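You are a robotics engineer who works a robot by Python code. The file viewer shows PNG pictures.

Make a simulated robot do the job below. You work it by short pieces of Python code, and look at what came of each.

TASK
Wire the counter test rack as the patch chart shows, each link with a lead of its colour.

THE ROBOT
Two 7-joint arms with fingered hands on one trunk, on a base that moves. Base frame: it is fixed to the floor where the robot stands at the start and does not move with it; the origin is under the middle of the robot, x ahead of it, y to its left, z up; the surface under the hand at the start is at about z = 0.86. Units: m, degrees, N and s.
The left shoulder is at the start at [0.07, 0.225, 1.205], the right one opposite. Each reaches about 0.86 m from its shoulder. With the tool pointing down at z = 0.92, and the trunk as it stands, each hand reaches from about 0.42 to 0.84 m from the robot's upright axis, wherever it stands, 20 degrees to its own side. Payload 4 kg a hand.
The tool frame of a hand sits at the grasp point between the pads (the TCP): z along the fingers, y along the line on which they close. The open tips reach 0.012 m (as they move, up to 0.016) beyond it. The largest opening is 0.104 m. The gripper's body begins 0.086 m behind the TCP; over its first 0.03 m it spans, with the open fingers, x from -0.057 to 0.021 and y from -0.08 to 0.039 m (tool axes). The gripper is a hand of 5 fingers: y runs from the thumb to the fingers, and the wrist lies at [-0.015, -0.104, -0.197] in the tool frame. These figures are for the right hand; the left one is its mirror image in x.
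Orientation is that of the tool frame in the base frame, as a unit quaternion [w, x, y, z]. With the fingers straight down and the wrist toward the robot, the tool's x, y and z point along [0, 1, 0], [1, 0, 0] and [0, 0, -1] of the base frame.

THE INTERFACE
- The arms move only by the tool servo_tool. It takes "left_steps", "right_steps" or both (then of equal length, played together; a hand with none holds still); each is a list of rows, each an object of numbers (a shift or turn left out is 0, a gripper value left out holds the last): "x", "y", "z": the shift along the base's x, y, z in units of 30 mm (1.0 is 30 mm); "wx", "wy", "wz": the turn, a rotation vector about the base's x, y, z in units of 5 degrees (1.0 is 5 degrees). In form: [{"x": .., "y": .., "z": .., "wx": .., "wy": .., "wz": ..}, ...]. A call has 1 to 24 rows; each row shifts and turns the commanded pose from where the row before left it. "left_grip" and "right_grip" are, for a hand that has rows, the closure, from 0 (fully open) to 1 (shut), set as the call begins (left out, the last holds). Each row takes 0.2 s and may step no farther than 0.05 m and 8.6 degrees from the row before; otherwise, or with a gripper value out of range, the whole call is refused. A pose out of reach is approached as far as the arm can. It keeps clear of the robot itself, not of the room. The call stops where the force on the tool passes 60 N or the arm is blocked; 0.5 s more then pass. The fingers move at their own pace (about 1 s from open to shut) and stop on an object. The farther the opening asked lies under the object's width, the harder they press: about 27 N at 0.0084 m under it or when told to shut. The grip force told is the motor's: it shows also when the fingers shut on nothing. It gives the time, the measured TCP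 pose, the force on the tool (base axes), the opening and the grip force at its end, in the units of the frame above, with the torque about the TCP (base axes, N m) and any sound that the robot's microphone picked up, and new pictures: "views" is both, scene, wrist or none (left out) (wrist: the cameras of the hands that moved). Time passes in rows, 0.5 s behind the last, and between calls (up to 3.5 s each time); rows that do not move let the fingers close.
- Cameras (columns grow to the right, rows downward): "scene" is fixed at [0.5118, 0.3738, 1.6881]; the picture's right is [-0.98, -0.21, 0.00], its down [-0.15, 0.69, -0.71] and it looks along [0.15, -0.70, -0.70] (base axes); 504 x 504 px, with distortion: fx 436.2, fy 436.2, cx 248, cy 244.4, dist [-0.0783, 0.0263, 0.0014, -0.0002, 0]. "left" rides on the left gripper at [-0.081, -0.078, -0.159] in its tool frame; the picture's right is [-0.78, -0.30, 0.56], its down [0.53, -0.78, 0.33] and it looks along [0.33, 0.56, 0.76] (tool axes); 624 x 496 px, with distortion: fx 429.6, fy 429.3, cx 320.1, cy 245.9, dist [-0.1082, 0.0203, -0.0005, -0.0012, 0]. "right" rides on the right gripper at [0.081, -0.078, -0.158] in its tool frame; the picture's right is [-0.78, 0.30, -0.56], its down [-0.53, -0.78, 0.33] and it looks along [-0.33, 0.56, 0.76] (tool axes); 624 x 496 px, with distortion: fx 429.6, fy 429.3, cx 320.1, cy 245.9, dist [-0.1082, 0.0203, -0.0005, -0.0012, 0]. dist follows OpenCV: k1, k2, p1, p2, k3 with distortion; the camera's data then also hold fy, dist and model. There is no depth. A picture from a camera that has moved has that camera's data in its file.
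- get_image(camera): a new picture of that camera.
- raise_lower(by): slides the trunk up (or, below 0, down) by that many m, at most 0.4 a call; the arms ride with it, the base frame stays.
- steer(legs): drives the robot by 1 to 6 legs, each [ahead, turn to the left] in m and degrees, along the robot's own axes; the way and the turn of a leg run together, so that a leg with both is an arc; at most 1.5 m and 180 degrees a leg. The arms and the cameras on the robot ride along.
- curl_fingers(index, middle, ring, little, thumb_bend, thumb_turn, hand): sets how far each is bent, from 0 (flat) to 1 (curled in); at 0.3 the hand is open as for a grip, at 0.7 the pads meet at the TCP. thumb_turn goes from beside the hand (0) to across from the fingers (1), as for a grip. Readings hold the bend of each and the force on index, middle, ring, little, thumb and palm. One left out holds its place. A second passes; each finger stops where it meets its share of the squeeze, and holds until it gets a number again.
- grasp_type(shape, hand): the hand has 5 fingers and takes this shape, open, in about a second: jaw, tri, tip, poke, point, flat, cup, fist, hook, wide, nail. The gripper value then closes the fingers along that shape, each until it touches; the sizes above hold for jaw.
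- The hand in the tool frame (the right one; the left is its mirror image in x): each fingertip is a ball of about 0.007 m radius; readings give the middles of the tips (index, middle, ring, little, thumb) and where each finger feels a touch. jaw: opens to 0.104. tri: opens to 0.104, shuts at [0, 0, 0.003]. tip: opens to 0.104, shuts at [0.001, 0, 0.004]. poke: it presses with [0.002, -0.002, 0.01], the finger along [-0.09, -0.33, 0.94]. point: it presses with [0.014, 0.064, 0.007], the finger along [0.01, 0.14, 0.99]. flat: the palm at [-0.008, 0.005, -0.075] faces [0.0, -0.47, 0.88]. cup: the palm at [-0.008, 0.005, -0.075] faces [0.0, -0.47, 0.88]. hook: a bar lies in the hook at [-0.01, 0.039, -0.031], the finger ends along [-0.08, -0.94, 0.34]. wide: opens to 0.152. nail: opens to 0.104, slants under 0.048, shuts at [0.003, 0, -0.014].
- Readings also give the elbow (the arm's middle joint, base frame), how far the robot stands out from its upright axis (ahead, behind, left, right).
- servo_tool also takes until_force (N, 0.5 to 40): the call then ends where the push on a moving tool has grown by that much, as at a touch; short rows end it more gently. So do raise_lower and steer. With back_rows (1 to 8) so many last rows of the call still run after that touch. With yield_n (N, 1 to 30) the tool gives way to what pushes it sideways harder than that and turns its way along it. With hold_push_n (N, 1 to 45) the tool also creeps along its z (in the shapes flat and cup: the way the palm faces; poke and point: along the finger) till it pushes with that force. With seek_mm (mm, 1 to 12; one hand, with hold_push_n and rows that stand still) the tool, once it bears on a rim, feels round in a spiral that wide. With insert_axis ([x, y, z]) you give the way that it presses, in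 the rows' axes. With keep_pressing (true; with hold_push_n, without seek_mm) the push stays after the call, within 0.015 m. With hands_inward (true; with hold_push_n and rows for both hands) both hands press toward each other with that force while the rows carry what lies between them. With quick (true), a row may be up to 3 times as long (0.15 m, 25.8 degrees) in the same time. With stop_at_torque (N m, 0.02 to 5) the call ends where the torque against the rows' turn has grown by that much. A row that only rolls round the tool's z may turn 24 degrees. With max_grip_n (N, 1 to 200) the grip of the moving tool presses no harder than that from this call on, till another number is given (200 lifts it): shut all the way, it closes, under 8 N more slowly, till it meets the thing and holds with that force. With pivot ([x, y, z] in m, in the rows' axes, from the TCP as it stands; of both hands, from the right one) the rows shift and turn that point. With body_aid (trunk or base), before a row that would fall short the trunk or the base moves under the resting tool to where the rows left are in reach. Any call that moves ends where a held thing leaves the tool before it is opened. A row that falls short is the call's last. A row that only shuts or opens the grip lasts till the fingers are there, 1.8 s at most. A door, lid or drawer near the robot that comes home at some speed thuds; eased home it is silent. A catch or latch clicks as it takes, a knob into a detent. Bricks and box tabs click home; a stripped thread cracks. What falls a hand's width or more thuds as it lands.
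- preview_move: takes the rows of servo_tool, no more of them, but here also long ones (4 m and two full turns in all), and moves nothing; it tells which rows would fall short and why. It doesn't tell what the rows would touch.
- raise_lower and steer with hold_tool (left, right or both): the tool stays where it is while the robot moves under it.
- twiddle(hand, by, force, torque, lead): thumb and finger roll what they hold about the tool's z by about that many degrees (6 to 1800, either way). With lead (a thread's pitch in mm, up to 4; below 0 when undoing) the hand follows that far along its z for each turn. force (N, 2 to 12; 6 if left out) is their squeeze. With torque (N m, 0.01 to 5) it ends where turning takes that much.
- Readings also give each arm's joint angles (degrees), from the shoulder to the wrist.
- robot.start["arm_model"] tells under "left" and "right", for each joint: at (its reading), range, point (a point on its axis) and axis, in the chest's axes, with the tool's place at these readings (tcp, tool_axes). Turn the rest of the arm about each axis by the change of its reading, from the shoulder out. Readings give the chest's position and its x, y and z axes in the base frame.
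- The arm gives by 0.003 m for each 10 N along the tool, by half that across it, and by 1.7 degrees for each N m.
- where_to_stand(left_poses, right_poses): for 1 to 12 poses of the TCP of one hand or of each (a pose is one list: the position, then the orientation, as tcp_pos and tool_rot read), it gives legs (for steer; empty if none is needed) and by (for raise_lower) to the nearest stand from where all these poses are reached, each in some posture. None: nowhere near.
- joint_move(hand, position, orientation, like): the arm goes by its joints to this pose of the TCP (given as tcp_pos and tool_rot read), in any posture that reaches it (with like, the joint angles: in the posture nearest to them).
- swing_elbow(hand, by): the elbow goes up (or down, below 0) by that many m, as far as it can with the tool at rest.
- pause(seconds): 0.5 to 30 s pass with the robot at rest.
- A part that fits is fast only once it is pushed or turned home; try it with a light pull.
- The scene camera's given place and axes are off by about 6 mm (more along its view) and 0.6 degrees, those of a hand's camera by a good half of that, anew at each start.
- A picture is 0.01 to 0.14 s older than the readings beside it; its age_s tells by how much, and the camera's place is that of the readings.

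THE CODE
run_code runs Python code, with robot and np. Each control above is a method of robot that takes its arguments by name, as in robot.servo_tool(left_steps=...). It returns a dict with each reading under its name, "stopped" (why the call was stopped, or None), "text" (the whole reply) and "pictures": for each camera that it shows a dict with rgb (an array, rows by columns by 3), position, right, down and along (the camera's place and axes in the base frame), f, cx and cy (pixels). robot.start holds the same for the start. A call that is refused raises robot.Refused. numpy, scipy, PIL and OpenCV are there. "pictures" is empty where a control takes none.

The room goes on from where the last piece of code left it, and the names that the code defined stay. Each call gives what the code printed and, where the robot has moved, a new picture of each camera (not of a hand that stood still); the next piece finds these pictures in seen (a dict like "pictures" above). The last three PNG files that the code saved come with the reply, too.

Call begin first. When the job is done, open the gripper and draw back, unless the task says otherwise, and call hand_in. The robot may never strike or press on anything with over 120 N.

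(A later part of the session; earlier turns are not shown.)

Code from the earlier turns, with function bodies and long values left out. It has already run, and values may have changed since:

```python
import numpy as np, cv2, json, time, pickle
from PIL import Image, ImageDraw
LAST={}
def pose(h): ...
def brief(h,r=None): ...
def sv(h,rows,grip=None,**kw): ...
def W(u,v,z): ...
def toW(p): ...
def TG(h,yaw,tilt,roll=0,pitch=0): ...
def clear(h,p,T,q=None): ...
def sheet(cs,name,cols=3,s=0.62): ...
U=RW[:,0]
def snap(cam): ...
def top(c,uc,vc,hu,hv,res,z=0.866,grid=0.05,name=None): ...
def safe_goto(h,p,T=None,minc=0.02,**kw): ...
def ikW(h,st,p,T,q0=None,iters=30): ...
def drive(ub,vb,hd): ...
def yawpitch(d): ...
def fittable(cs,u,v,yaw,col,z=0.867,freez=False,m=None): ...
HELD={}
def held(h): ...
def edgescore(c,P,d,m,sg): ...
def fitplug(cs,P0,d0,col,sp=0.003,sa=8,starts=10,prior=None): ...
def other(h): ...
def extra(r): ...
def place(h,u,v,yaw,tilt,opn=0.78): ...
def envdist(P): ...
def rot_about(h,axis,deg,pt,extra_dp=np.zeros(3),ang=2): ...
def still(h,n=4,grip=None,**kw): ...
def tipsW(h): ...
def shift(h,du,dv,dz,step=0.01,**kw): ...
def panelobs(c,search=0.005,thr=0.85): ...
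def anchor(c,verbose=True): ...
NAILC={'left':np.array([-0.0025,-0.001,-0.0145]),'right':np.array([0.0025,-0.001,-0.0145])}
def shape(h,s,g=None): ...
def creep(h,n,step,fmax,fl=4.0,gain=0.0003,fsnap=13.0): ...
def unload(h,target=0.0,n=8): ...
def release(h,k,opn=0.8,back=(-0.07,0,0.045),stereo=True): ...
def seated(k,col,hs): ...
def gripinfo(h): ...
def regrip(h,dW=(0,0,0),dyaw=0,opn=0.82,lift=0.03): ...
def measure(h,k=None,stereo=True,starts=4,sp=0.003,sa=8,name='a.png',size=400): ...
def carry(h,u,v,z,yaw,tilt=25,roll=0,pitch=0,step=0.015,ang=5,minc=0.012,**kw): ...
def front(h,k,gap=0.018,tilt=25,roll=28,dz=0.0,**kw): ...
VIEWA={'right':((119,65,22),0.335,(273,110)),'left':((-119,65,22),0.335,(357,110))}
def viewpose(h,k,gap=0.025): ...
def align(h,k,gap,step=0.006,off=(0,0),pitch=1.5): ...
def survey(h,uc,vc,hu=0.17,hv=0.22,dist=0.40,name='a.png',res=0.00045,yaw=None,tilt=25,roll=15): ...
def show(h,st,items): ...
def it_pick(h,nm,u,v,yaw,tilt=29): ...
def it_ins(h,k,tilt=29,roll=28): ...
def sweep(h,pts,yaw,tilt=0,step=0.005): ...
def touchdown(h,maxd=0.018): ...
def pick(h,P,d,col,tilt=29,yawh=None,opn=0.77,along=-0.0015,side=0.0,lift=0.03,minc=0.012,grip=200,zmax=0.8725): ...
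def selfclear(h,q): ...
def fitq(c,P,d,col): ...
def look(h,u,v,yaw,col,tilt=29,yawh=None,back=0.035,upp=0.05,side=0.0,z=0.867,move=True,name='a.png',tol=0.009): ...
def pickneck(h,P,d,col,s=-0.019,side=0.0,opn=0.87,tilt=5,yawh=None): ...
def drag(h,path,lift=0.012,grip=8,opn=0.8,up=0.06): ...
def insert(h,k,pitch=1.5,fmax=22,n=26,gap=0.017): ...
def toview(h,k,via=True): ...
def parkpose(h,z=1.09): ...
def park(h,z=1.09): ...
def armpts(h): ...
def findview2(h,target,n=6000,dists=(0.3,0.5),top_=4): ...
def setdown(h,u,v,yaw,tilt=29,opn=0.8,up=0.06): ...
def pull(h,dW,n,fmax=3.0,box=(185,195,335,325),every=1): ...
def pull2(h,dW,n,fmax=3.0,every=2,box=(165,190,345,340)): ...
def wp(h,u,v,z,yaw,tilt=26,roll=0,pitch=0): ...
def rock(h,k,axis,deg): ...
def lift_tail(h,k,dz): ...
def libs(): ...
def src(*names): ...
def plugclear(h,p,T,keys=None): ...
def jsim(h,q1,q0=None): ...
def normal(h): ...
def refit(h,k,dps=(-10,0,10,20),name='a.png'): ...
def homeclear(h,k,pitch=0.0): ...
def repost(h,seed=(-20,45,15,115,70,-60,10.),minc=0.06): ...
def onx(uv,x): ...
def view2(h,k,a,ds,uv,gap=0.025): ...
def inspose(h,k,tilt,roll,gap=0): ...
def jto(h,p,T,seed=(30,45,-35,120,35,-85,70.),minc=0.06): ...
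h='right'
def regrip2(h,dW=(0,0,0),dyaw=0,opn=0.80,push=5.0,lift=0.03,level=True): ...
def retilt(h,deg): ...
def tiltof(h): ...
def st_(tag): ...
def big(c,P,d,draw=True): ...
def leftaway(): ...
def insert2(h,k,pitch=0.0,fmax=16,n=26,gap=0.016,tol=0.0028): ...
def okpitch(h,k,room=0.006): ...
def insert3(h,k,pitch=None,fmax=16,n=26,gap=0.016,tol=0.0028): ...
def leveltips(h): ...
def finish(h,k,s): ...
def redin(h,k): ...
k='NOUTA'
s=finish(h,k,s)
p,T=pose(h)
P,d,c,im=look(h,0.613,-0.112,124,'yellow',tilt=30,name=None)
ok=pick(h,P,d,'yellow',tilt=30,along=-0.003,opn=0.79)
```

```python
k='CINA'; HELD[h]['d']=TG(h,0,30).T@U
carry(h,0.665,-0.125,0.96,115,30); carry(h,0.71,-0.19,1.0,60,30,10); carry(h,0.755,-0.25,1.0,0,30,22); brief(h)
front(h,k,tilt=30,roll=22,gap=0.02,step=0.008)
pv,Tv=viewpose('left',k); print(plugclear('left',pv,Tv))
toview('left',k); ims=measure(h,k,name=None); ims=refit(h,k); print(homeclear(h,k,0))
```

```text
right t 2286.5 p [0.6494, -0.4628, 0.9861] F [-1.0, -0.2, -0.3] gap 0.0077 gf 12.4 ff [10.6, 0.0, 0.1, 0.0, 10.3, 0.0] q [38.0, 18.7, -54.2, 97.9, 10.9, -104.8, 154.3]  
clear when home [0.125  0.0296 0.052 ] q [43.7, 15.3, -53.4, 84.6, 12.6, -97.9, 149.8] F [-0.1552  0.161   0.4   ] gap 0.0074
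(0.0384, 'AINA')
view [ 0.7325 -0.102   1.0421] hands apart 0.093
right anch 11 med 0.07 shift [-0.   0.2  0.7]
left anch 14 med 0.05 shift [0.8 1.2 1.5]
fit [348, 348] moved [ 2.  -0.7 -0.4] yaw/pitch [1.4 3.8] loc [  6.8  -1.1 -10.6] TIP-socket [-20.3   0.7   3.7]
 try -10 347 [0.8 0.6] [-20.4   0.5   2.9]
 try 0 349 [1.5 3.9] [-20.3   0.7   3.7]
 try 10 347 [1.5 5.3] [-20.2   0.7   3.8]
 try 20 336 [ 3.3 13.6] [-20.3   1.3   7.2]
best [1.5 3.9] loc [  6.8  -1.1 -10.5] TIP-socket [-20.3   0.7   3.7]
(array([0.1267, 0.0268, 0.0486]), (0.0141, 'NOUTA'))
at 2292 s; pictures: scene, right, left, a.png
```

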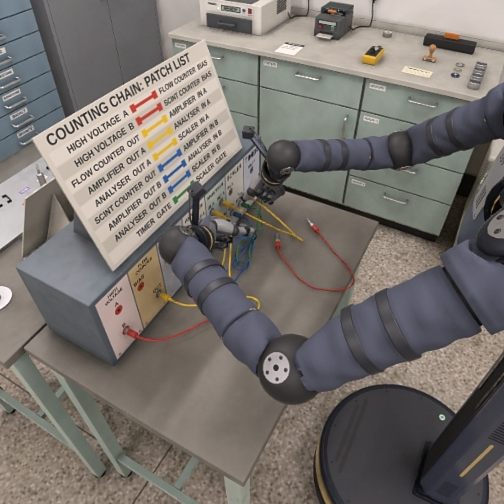

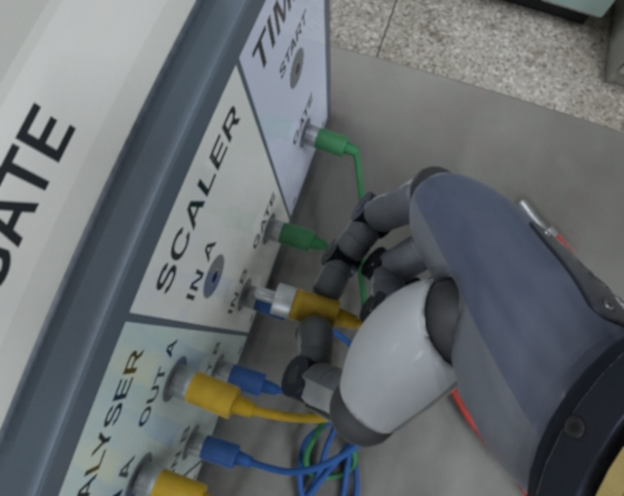

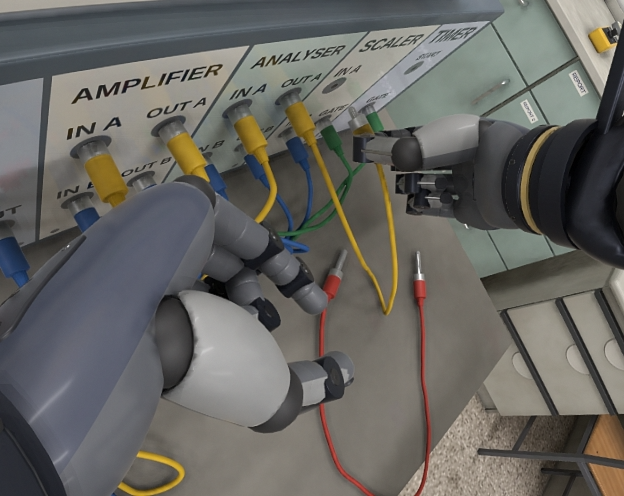

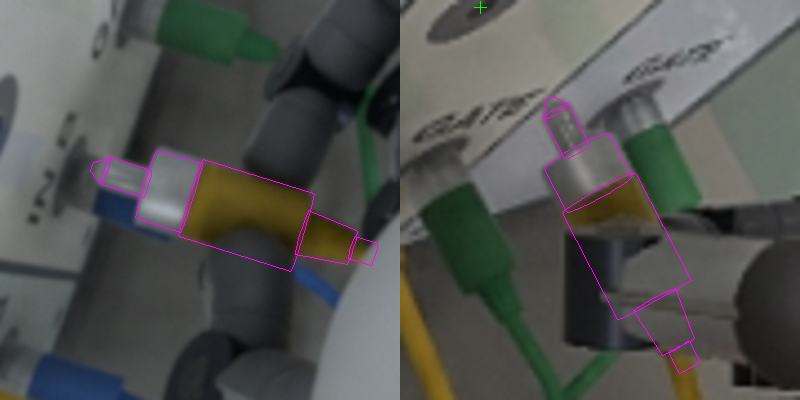

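```python
s=insert3(h,k,pitch=0.0); print(s)
s=finish(h,k,s); print(s)
```

```text
pitch 0.0
clear when home [0.1267 0.0268 0.0486]
right anch 6 med 0.09 shift [-0.3 -0.6 -0.3]
left anch 15 med 0.05 shift [-0.4 -0.2 -0.9]
fit [351, 341] moved [ 0.5  1.7 -0.7] yaw/pitch [0.8 5.4] loc [ 6.6 -2.4 -9.2] TIP-socket [-15.8  -0.7   1. ]
still off
False
False
at 2294 s; pictures: scene, right, b.png
```

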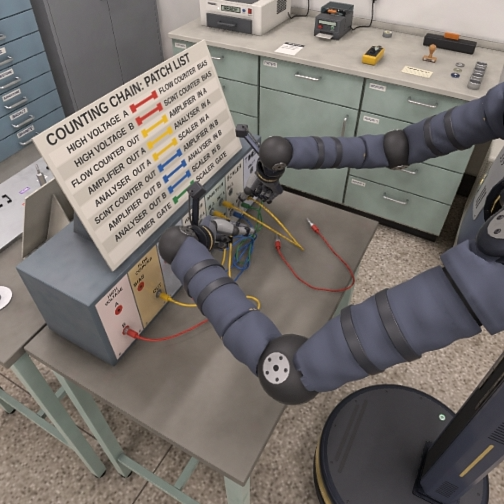

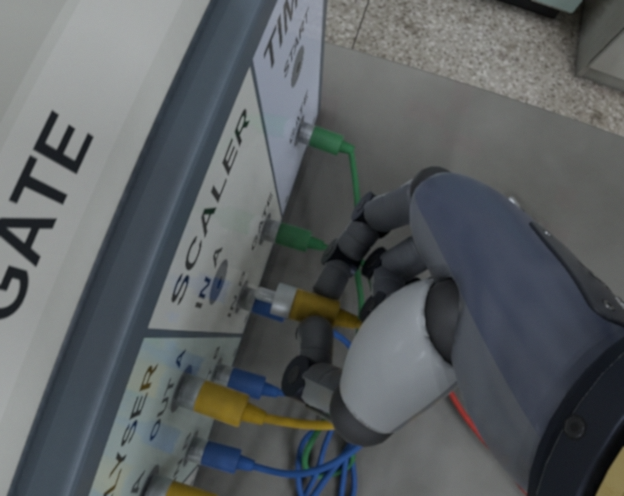

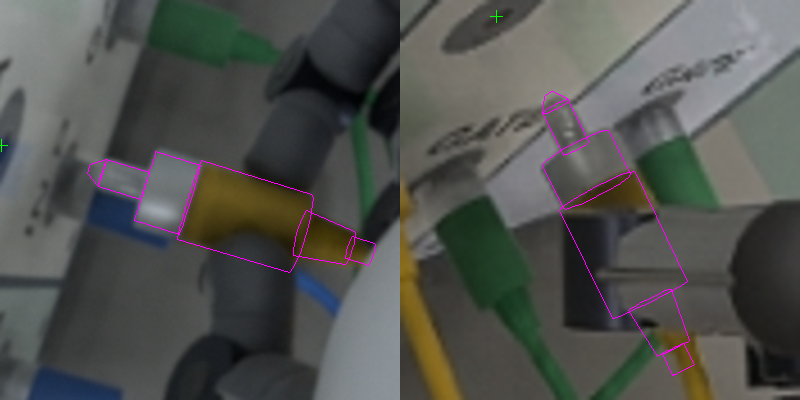

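```python
align(h,k,0.002,pitch=2.5); s=creep(h,26,0.001,16); print(s)
s=finish(h,k,s); print(s)
```

```text
clear when home [0.1274 0.0244 0.0419]
1.0:[0.2 -0.3 0.0|11] 2.0:[-0.1 0.1 -0.3|10] 3.0:[-0.2 -0.8 -0.1|11] 4.0:[-0.6 -0.5 -0.3|11] 5.0:[-1.8 -0.2 -0.2|11] 6.0:[-2.1 -0.2 -0.1|13] 7.0:[-3.1 0.3 -0.1|22] 8.0:[-4.5 -0.3 -0.2|23] 9.0:[-5.0 0.7 -0.0|22] 10.0:[-6.0 0.9 -0.3|23] 11.0:[-7.2 0.2 -0.2|23] 12.0:[-7.9 0.3 -0.5|24] 13.0:[-8.8 -0.9 0.5|24] 14.0:[-9.4 -0.2 -0.5|25] 15.0:[-10.3 -0.4 -0.8|25] 16.0:[-11.2 -0.9 -0.6|25] 17.0:[-8.8 -0.3 -0.7|25] 18.0:[-8.9 -0.3 -0.4|25]heard: snap 19.0:[-9.5 0.2 -0.4|25] 20.0:[-12.7 -0.7 -0.3|25] 21.0:[-13.1 -0.4 -0.4|25] travel [13.9  1.1  0.2]
True
1.0:[-15.3 -0.6 -0.5|26] travel [ 0.3 -0.2  0. ]
force now [-0.1  0.7  0.8]
force now [2.3 0.2 0.9]
force now [-0.2 -0.1 -0.2]
right anch 11 med 0.06 shift [-0.6 -0.5 -0.2]
left anch 14 med 0.04 shift [-0.4 -0.2 -0.9]
CINA body centre - socket [-17.5   1.7   0.3] [-0.3  5. ] [307, 294, 294]
True
at 2329 s; pictures: scene, right, a.png
```

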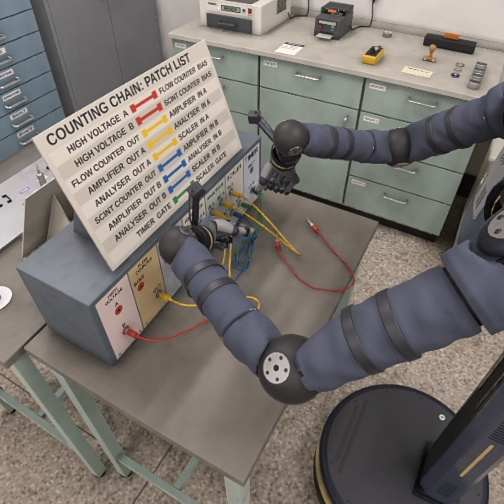

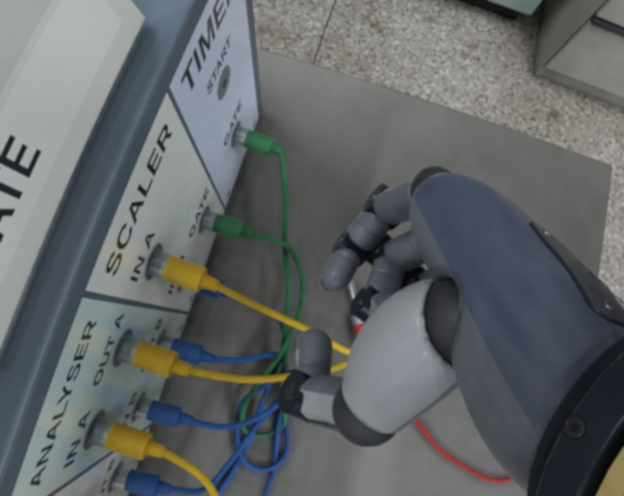

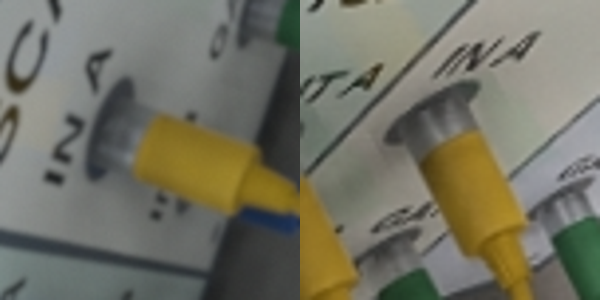

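```python
p,T=pose(h); safe_goto(h,p+W(-0.06,-0.08,0.02),T); safe_goto(h,W(0.68,-0.46,1.02),TG(h,70,30,15)); sv(h,[{}]); cR=snap(h)
p,T=pose('left'); safe_goto('left',p+W(-0.05,0.0,0.02),T)
shape('left','nail',0.77)
cL=survey('left',0.67,-0.26,hu=0.17,hv=0.2,dist=0.36,res=0.0004); brief('left')
top(cR,0.67,-0.26,0.17,0.2,0.0004,name='b.png');
```

```text
cam [ 0.5946 -0.1593  1.2058]
left t 2339.6 p [0.5523, -0.3311, 1.0094] F [0.5, 0.5, -1.0] gap 0.0236 gf 0.1 ff [0.1, 0.0, 0.0, 0.0, 0.0, 0.0] q [43.3, 30.5, -66.6, 116.6, 36.0, -76.1, 84.1]
at 2340 s; pictures: scene, right, left, a.png, b.png
```

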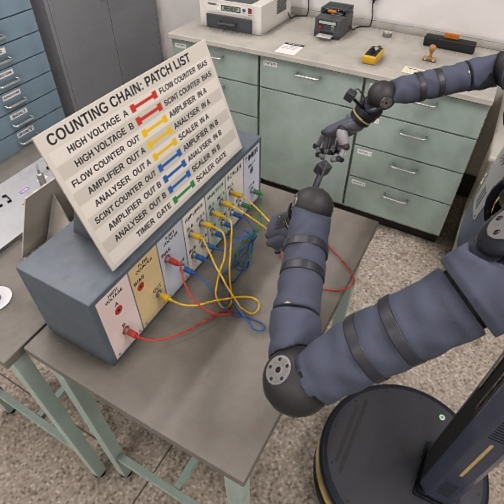

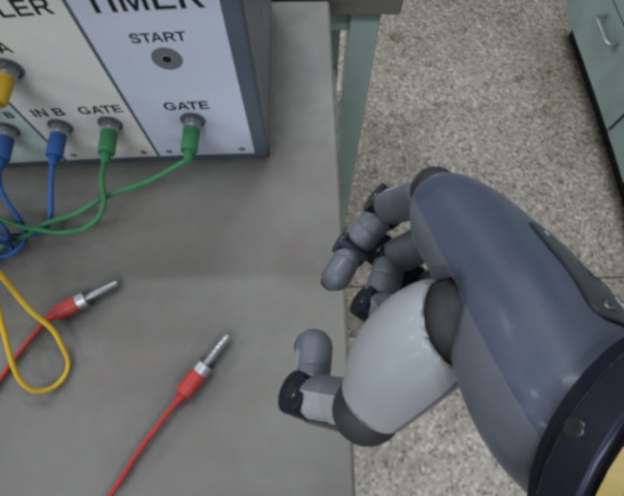

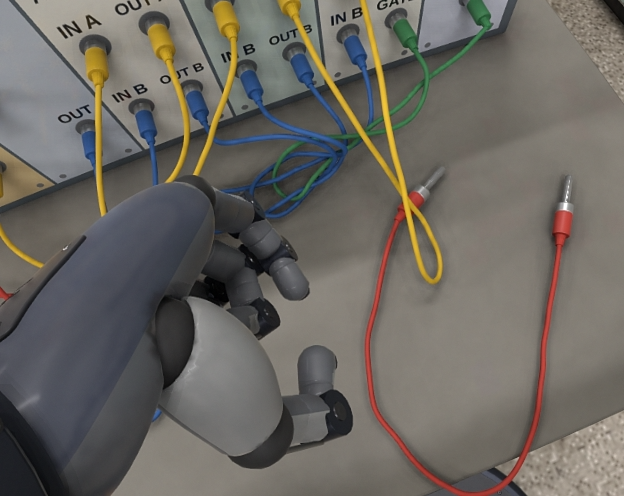

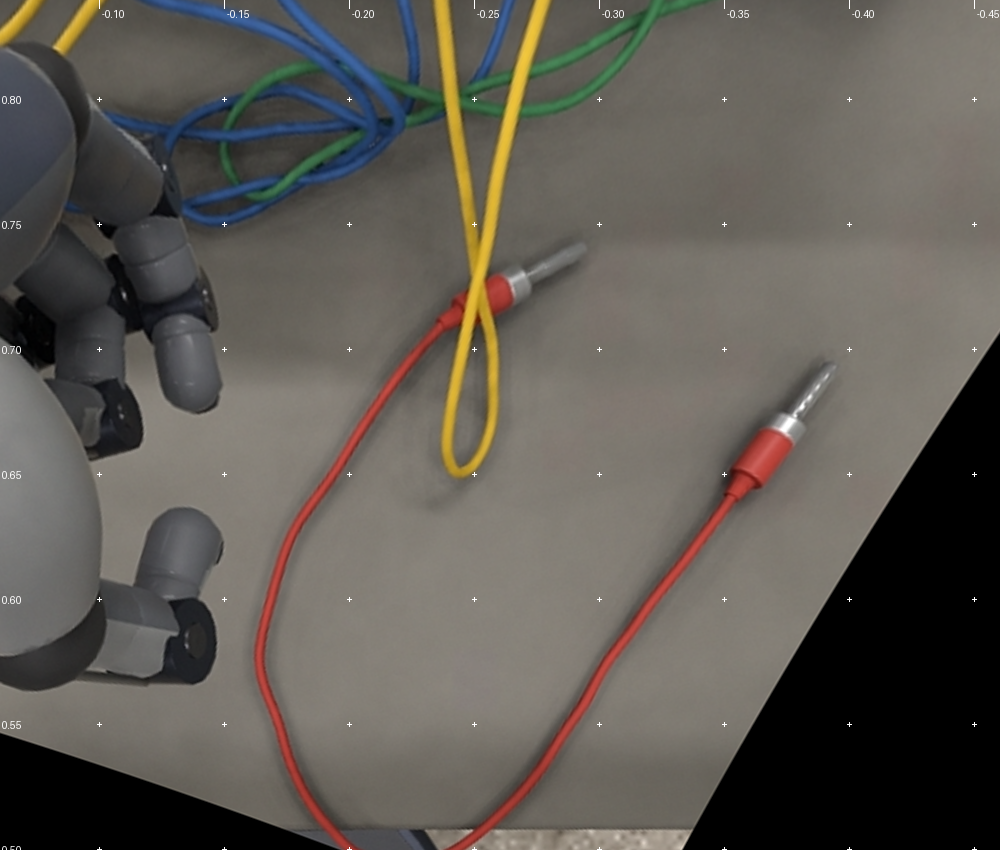

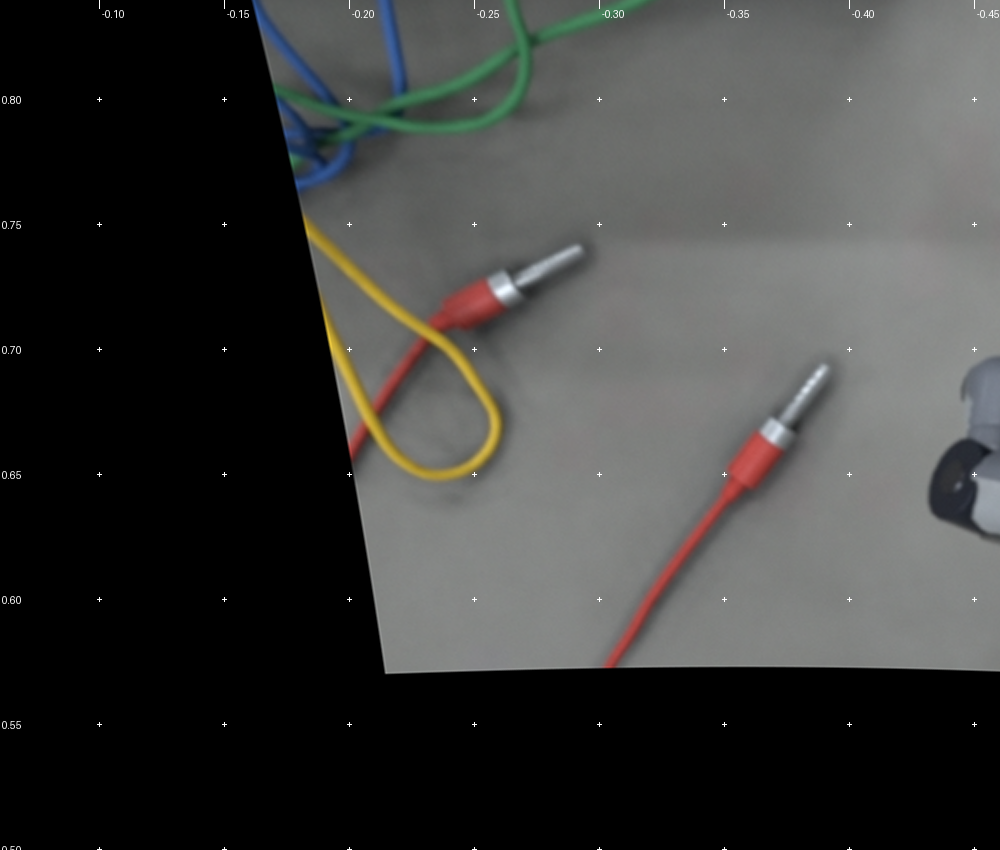

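```python
Pr,dr=fittable([anchor(cL)],0.657,-0.364,-38,'red'); print(toW(Pr),yawpitch(dr))
def ikb(h,st,p,T): return round(ikW(h,st,p,T)[0])
for st in [(0.2,-0.20,-8),(0.2,-0.24,-5),(0.2,-0.24,8),(0.2,-0.28,-5),(0.2,-0.28,8),(0.21,-0.24,18)]:
    st=st+(1.353,); s=str(st); T=TG('left',-38,30)
    s+=' pick:%d'%ikb('left',st,Pr-T@NAILC['left'],T)
    s+=' dragend:%d'%ikb('left',st,W(0.60,0.32,0.94),TG('left',0,30,20))
    for k_ in ('FBIAS','HVA'): s+=' %s:%d/%d/v%d'%(k_,ikb('left',st,*inspose('left',k_,31,24)),ikb('left',st,*inspose('left',k_,20,24,0.05)),ikb('right',st,*viewpose('right',k_)))
    T=TG('left',-95,30); s+=' pick2:%d'%ikb('left',st,W(0.60,-0.12,0.867)-T@NAILC['left'],T)
    print(s)
for k_ in ('FBIAS','HVA'): print(k_,plugclear('right',*viewpose('right',k_)),plugclear('left',*inspose('left',k_,28,24)))
```

```text
left anch 2 med 0.07 shift [ 0.6 -0.4 -0.7]
[ 0.6561 -0.3632  0.867 ] (-37.42620542282768, 0.0)
(0.2, -0.2, -8, 1.353) pick:13 dragend:5 FBIAS:32/27/v16 HVA:40/36/v3 pick2:33
(0.2, -0.24, -5, 1.353) pick:18 dragend:7 FBIAS:36/30/v15 HVA:43/38/v-1 pick2:34
(0.2, -0.24, 8, 1.353) pick:7 dragend:41 FBIAS:37/28/v34 HVA:43/34/v23 pick2:41
(0.2, -0.28, -5, 1.353) pick:24 dragend:16 FBIAS:40/35/v7 HVA:48/42/v-1 pick2:35
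(0.2, -0.28, 8, 1.353) pick:14 dragend:47 FBIAS:40/31/v28 HVA:46/37/v16 pick2:42
(0.21, -0.24, 18, 1.353) pick:-1 dragend:48 FBIAS:37/29/v49 HVA:42/34/v39 pick2:46
FBIAS (0.0172, 'AOUTA') (0.0509, 'FOUT')
HVA (0.0266, 'AINA') (0.0345, 'HVB')
at 2340 s; pictures: none, as the robot has not moved
```

```python
p,T=pose('left'); safe_goto('left',p+W(0.02,0.10,0.05),T); a=jto('left',*parkpose('left'))
p,T=pose('right'); safe_goto('right',p+W(-0.02,0.04,0.05),T); b=jto('right',*parkpose('right'))
if a and b:
    drive(0.2,-0.28,6); anchor(snap('left')); brief('right'); brief('left')
```

```text
to [ 22.  53. -30. 133.  34. -80.  74.] 0.0001 11 (array([0.207, 0.17 , 0.184]), array([ 0.64, -0.05,  1.06]), array([0.66, 0.06, 1.09]))
left t 2342.4 p [0.6476, -0.1402, 1.0897] F [-0.7, 0.6, 0.1] gap 0.0236 gf 0.0 ff [0.0, 0.0, 0.1, 0.0, 0.1, 0.1] q [22.0, 53.1, -29.5, 133.1, 34.2, -79.8, 73.5]  
to [ 22.  53. -30. 133.  34. -80.  74.] 0.0001 11 (array([0.215, 0.17 , 0.194]), array([ 0.66, -0.42,  1.07]), array([ 0.66, -0.34,  1.09]))
right t 2344.9 p [0.5308, -0.5227, 1.0899] F [-0.2, 0.3, -1.0] gap 0.0214 gf 0.0 ff [0.0, 0.1, 0.0, 0.0, 0.0, 0.1] q [22.1, 52.2, -29.8, 133.0, 33.6, -80.6, 73.4]  
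drive [[0.0, -86.696], [0.135, 0.0], [0.0, 92.092]] None [ 0.199 -0.282  4.821  1.356]
left anch 22 med 0.04 shift [1.4 0.1 0.5]
right t 2353.9 p [0.521, -0.6252, 1.0898] F [-0.2, -0.4, 0.7] gap 0.0214 gf 0.1 ff [0.0, 0.0, 0.0, 0.0, 0.0, 0.1] q [22.2, 52.3, -29.9, 132.9, 33.6, -80.4, 73.2]  
left t 2353.9 p [0.6064, -0.234, 1.0898] F [-0.5, 0.5, -0.2] gap 0.0236 gf 0.1 ff [0.0, 0.0, 0.0, 0.1, 0.0, 0.0] q [22.0, 52.9, -29.6, 133.1, 33.8, -80.2, 73.9]
at 2354 s; pictures: scene, right, left
```

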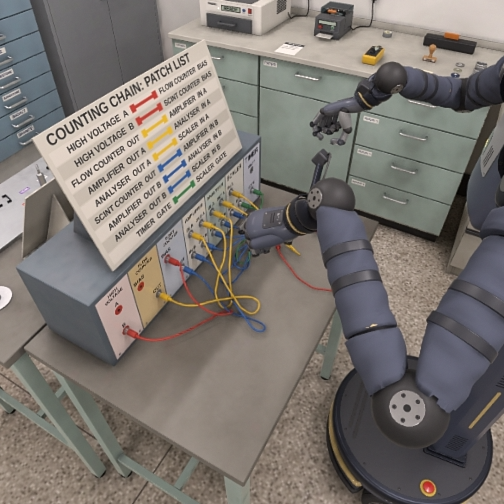

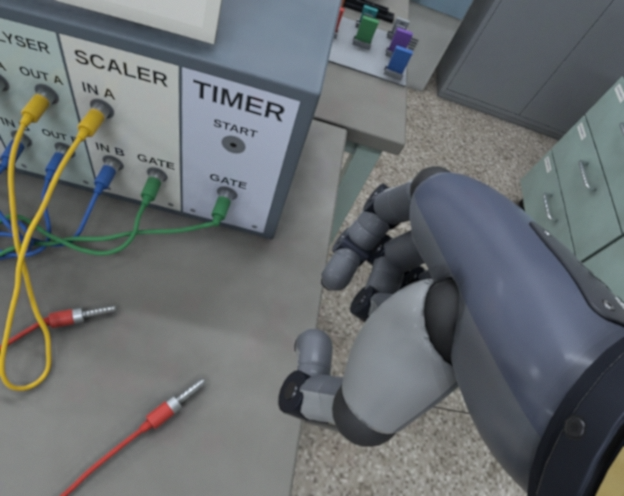

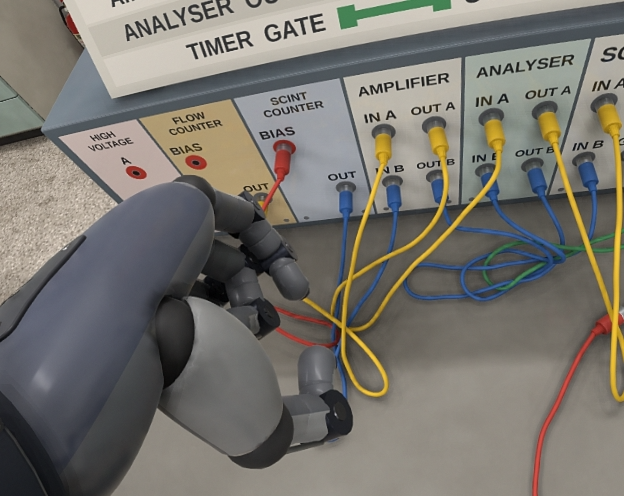

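```python
p,T=pose('right'); safe_goto('right',p+W(0.0,-0.17,0.0),T); brief('right')
h='left'
safe_goto(h,W(0.62,-0.25,0.99),TG(h,-50,28,5)); brief(h)
P,d,c,im=look(h,0.656,-0.363,-37.4,'red',tilt=30,name=None); brief(h)
ok=pick(h,P,d,'red',tilt=30,along=-0.001,opn=0.78); print(ok)
```

```text
right t 2355.6 p [0.4704, -0.7856, 1.0899] F [0.3, -0.9, -1.3] gap 0.0214 gf 0.1 ff [0.1, 0.1, 0.0, 0.1, 0.1, 0.1] q [-5.1, 102.9, -20.9, 123.2, 52.1, -26.2, 80.3]  
left t 2357.7 p [0.5179, -0.4267, 0.99] F [1.0, -0.4, -0.2] gap 0.0236 gf 0.1 ff [0.0, 0.0, 0.0, 0.0, 0.0, 0.1] q [16.0, 14.4, -57.6, 121.0, -14.1, -95.5, 101.9]  
plug [ 0.657  -0.3633  0.867 ] -37.2 cover 0.95 selfclear 0.106
left t 2360.1 p [0.5009, -0.5155, 0.9038] F [0.4, -0.2, -0.8] gap 0.0236 gf 0.1 ff [0.0, 0.0, 0.1, 0.1, 0.0, 0.0] q [16.0, -2.3, -69.1, 90.7, -31.5, -91.9, 124.4]  
touch True tips z [0.8685 0.8701] ff [1.2, 0.0, 0.0, 0.1, 0.1, 0.0] Fz 0.87
left t 2370.9 p [0.5192, -0.5463, 0.8852] F [-0.2, -0.4, 0.7] gap 0.0075 gf 11.7 ff [11.5, 0.1, 0.0, 0.0, 11.6, 0.0] q [33.2, -4.0, -85.4, 79.6, -12.3, -92.5, 141.1]  
contacts below tip centres mm [-0.5  0.5] gap 0.0075 N 11.5
fit [250, 250] moved [-1.4 -2.  -0.2] yaw/pitch [-40.8   5.7] loc [ -3.4  -3.4 -12.7]
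True
at 2371 s; pictures: scene, right, left, a.png
```

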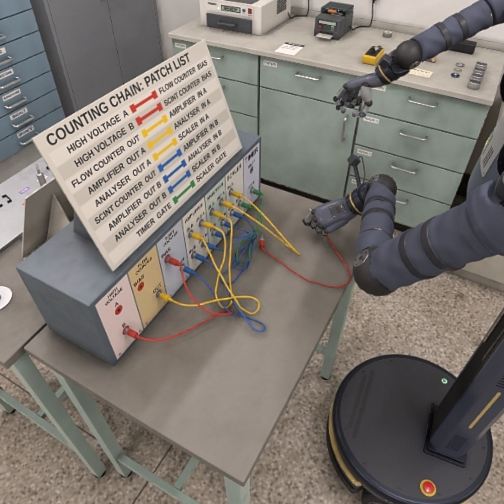

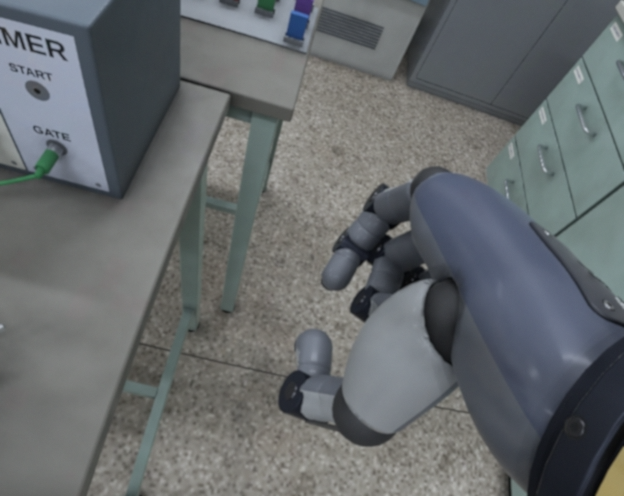

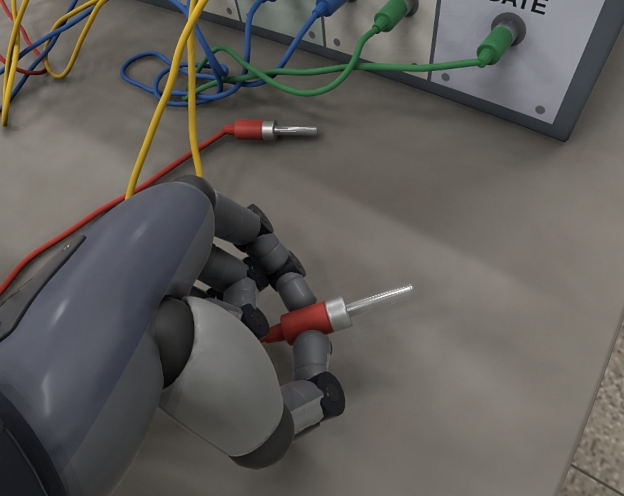

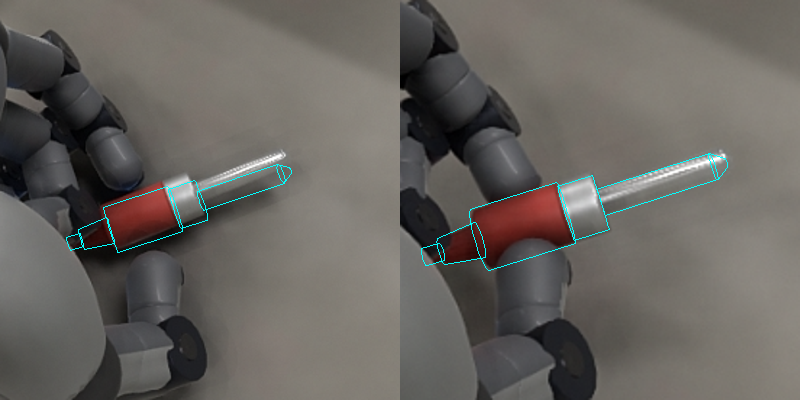

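```python
HELD[h]['d']=TG(h,0,30).T@U; HELD[h]['P']=NAILC[h]+[0,0,0.001]
def sc(box=(150,185,380,420),size=(460,470)): return np.array(Image.fromarray(np.asarray(snap('scene')['rgb'],np.uint8)).crop(box).resize(size,Image.LANCZOS))
ims=[]
for (u,v,z,y,rl) in [(0.66,-0.335,0.965,-30,5),(0.655,-0.21,0.985,-15,12),(0.655,-0.07,0.985,-5,18),(0.655,0.07,0.97,0,20)]:
    carry(h,u,v,z,y,30,rl,step=0.012); print(LAST[h+'_finger_gap'],LAST[h+'_finger forces'][0],np.round(toW(LAST[h+'_force']),1),LAST[h+'_joint angles']); ims.append(sc())
    if LAST[h+'_finger forces'][0]<3: break
sheet(ims,'a.png',2,1)
```

```text
0.0075 11.6 [-0.3 -0.1  0. ] [36.8, -0.7, -79.8, 92.1, -6.0, -104.4, 141.4]
0.0075 11.4 [-0.5 -0.4 -0.5] [31.9, 15.3, -68.0, 110.0, -2.0, -110.4, 146.0]
0.0075 11.5 [0.1 0.6 0.1] [25.6, 35.5, -53.9, 119.3, 9.2, -101.9, 148.9]
0.0071 11.3 [ 0.6 -0.1  0.8] [18.0, 54.4, -42.8, 116.2, 20.0, -84.1, 147.3]
at 2382 s; pictures: scene, left, a.png
```

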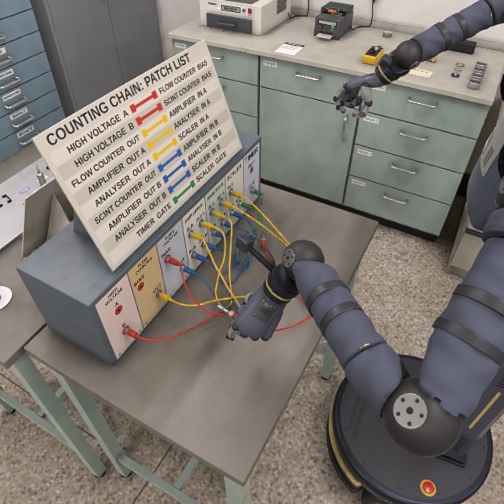

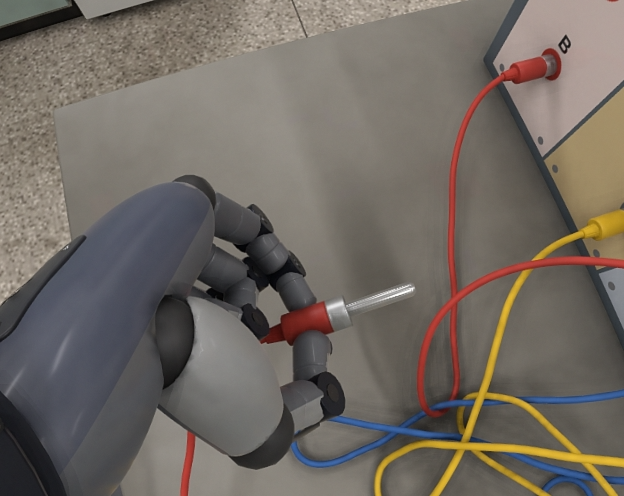

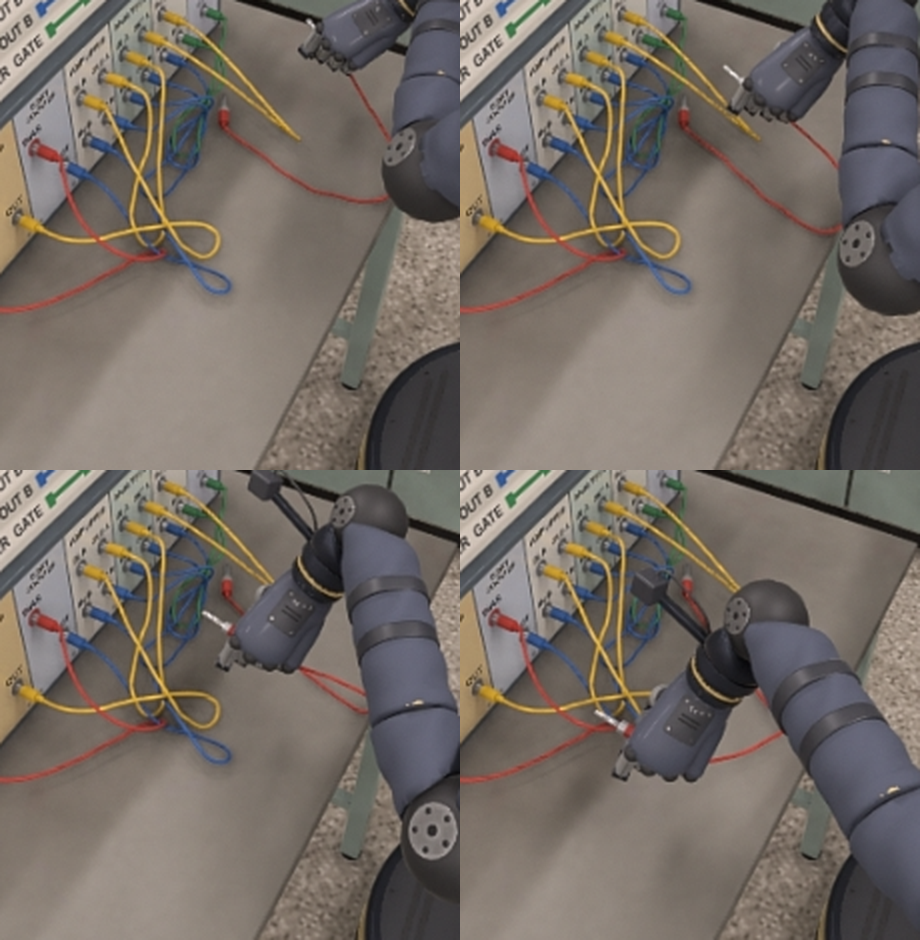

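```python
ims=[]
for (u,v,z,y,rl) in [(0.60,0.15,0.945,10,20),(0.54,0.20,0.935,20,20)]:
    carry(h,u,v,z,y,30,rl,step=0.01); print(LAST[h+'_finger_gap'],LAST[h+'_finger forces'][0],np.round(toW(LAST[h+'_force']),1),LAST[h+'_joint angles']); ims.append(sc())
    if LAST[h+'_finger forces'][0]<3: break
sheet(ims,'a.png',2,1)
```

```text
0.0071 11.5 [ 0.  -1.4  1. ] [5.5, 66.1, -38.1, 116.8, 21.0, -75.5, 159.8]
0.0071 11.4 [-0.6 -0.5 -0.6] [-12.5, 74.3, -28.0, 118.1, 20.6, -69.9, 171.6]
at 2387 s; pictures: scene, left, a.png
```

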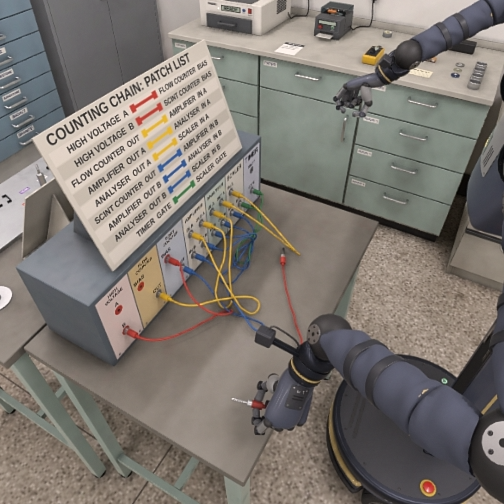

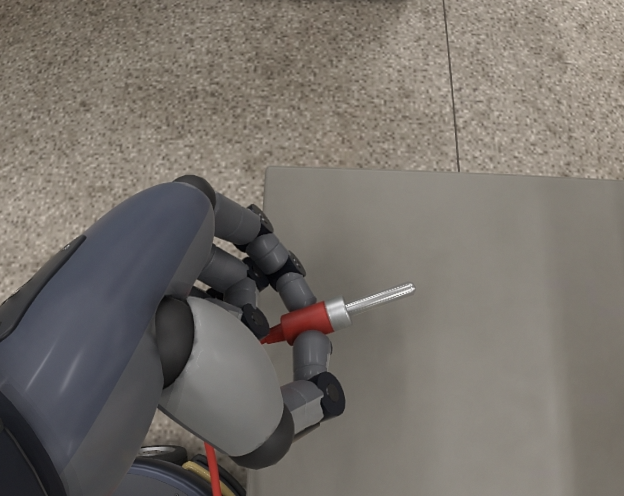

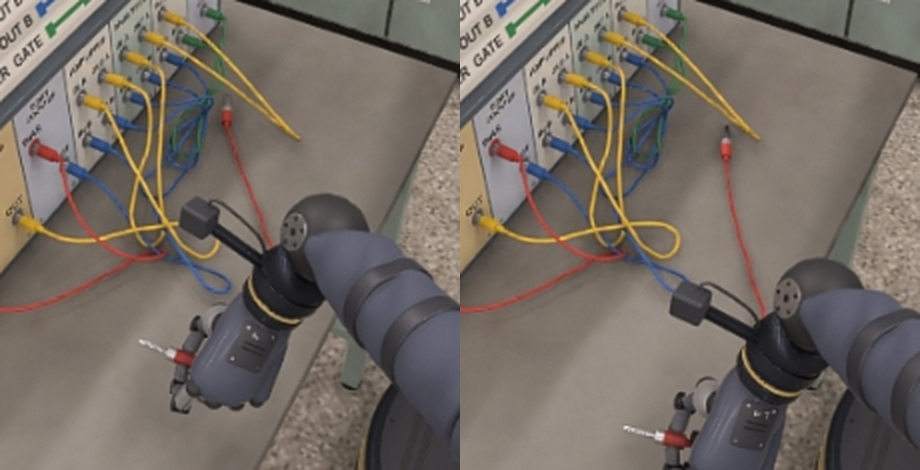

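```python
carry(h,0.535,0.235,0.935,5,30,20,step=0.008); carry(h,0.525,0.275,0.935,5,30,20,step=0.008); print(LAST[h+'_finger_gap'],LAST[h+'_finger forces'][0],LAST[h+'_joint angles'])
c=snap('scene'); top(c,0.66,-0.08,0.17,0.22,0.0006,name='a.png');
```

```text
0.0078 12.0 [-23.8, 91.1, -29.4, 108.0, 18.8, -38.4, 172.6]
at 2390 s; pictures: scene, left, a.png
```

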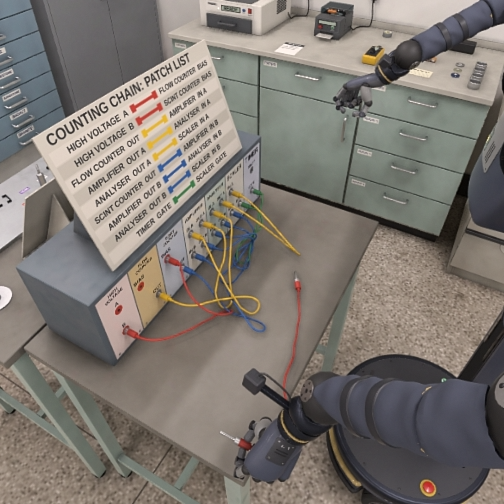

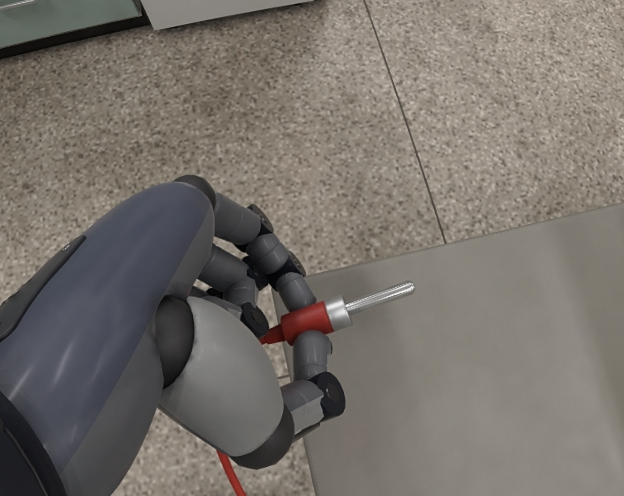

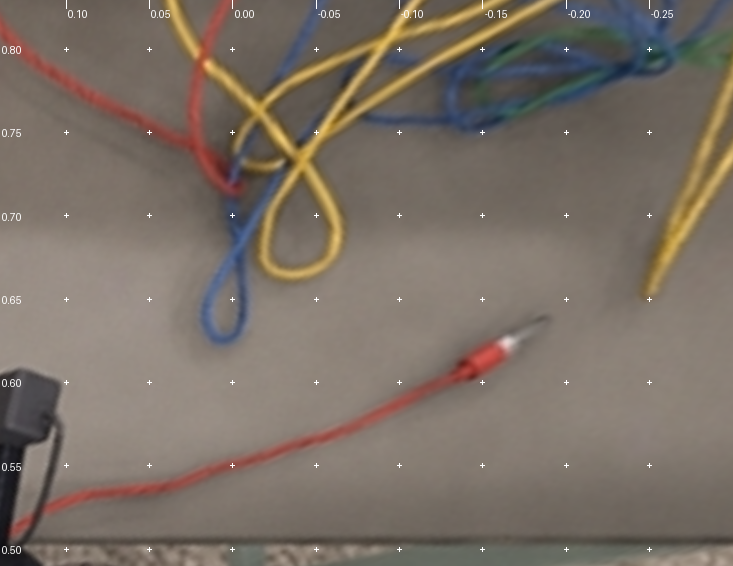

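```python
k='FBIAS'
for (u,v,z,y,rl) in [(0.60,0.22,0.96,-10,20),(0.69,0.16,0.99,-8,22),(0.76,0.118,0.995,0,24)]:
    carry(h,u,v,z,y,30,rl,step=0.012); print(LAST[h+'_finger_gap'],LAST[h+'_finger forces'][0],LAST[h+'_joint angles'])
front(h,k,tilt=30,roll=24,gap=0.018,step=0.008)
b=jto('right',*parkpose('right')); print(b)
```

```text
0.0078 12.1 [-0.2, 81.9, -36.2, 107.7, 33.0, -43.7, 139.3]
0.0078 11.9 [18.6, 64.2, -35.2, 105.2, 36.7, -66.2, 127.9]
0.0078 11.8 [31.4, 47.5, -37.9, 95.2, 30.1, -79.4, 131.3]
clear when home [0.1252 0.0249 0.047 ] q [37.2, 42.9, -39.8, 86.3, 30.3, -77.9, 127.6] F [0.6497 0.937  0.3   ] gap 0.0078
to [ 22.  53. -30. 133.  34. -80.  74.] 0.0001 11 (array([0.225, 0.163, 0.212]), array([ 0.68, -0.61,  1.06]), array([ 0.68, -0.44,  1.09]))
right t 2401.4 p [0.5208, -0.6262, 1.0903] F [-0.5, -0.1, 0.3] gap 0.0214 gf 0.0 ff [0.0, 0.1, 0.0, 0.0, 0.0, 0.0] q [23.0, 52.6, -30.3, 133.0, 34.2, -80.8, 73.9]  
True
at 2402 s; pictures: scene, right, left
```

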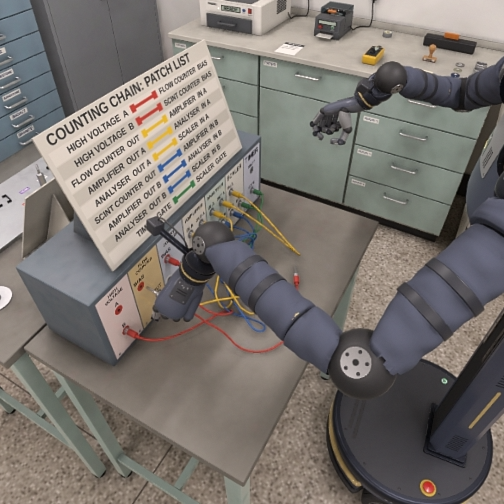

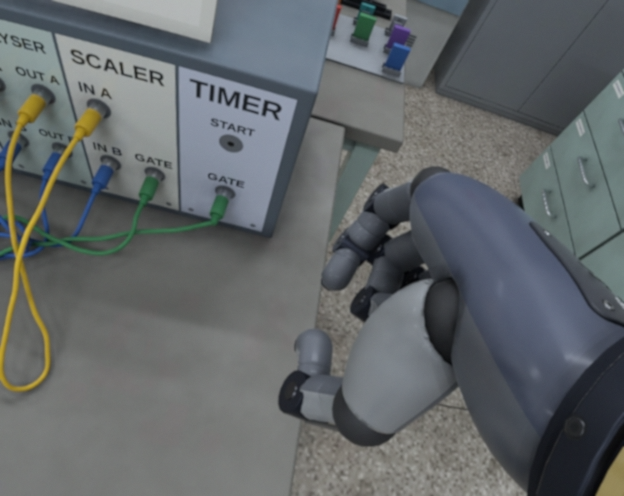

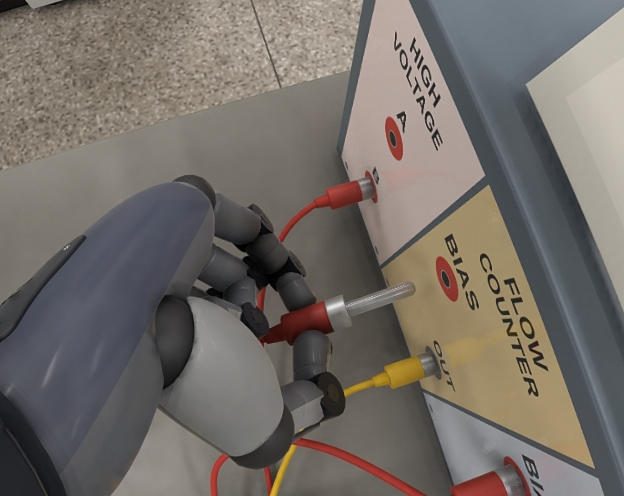

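```python
VIEWA['right']=((119,65,22),0.365,(273,110))
pv,Tv=viewpose('right',k); print(plugclear('right',pv,Tv),clear('right',pv,Tv))
sv('right',[{}],0.85)
safe_goto('right',pv+W(-0.05,-0.2,0.06),Tv)
toview('right',k); brief('right'); ims=measure(h,k,name=None); ims=refit(h,k,dps=(-6,0,6)); print(homeclear(h,k,0))
```

```text
(0.0389, 'AOUTA') [0.1629 0.0511 0.0663]
view [ 0.7309 -0.0607  1.0545] hands apart 0.117
right t 2409.1 p [0.6803, -0.2748, 1.0536] F [0.1, -0.8, -0.3] gap 0.0159 gf 0.0 ff [0.0, 0.0, 0.0, 0.1, 0.0, 0.0] q [45.4, -0.4, -44.5, 63.0, 73.8, -58.2, 40.0]  
left anch 9 med 0.04 shift [ 0.6  0.1 -0.1]
right anch 13 med 0.07 shift [-0.5  0.8 -1. ]
fit [468, 413] moved [-0.7 -0.4  0.4] yaw/pitch [ 0.6 10.1] loc [ -2.   -1.6 -14. ] TIP-socket [-18.5   1.2   9.6]
 try -6 472 [ 0.6 10.2] [-18.5   1.2   9.7]
 try 0 472 [ 0.6 10.3] [-18.5   1.2   9.7]
 try 6 472 [ 0.2 13. ] [-18.6   0.9  10.5]
best [ 0.2 13. ] loc [ -1.7  -0.9 -12.7] TIP-socket [-18.6   0.9  10.5]
(array([0.1292, 0.0126, 0.0148]), (0.0522, 'FOUT'))
at 2409 s; pictures: scene, right, a.png
```

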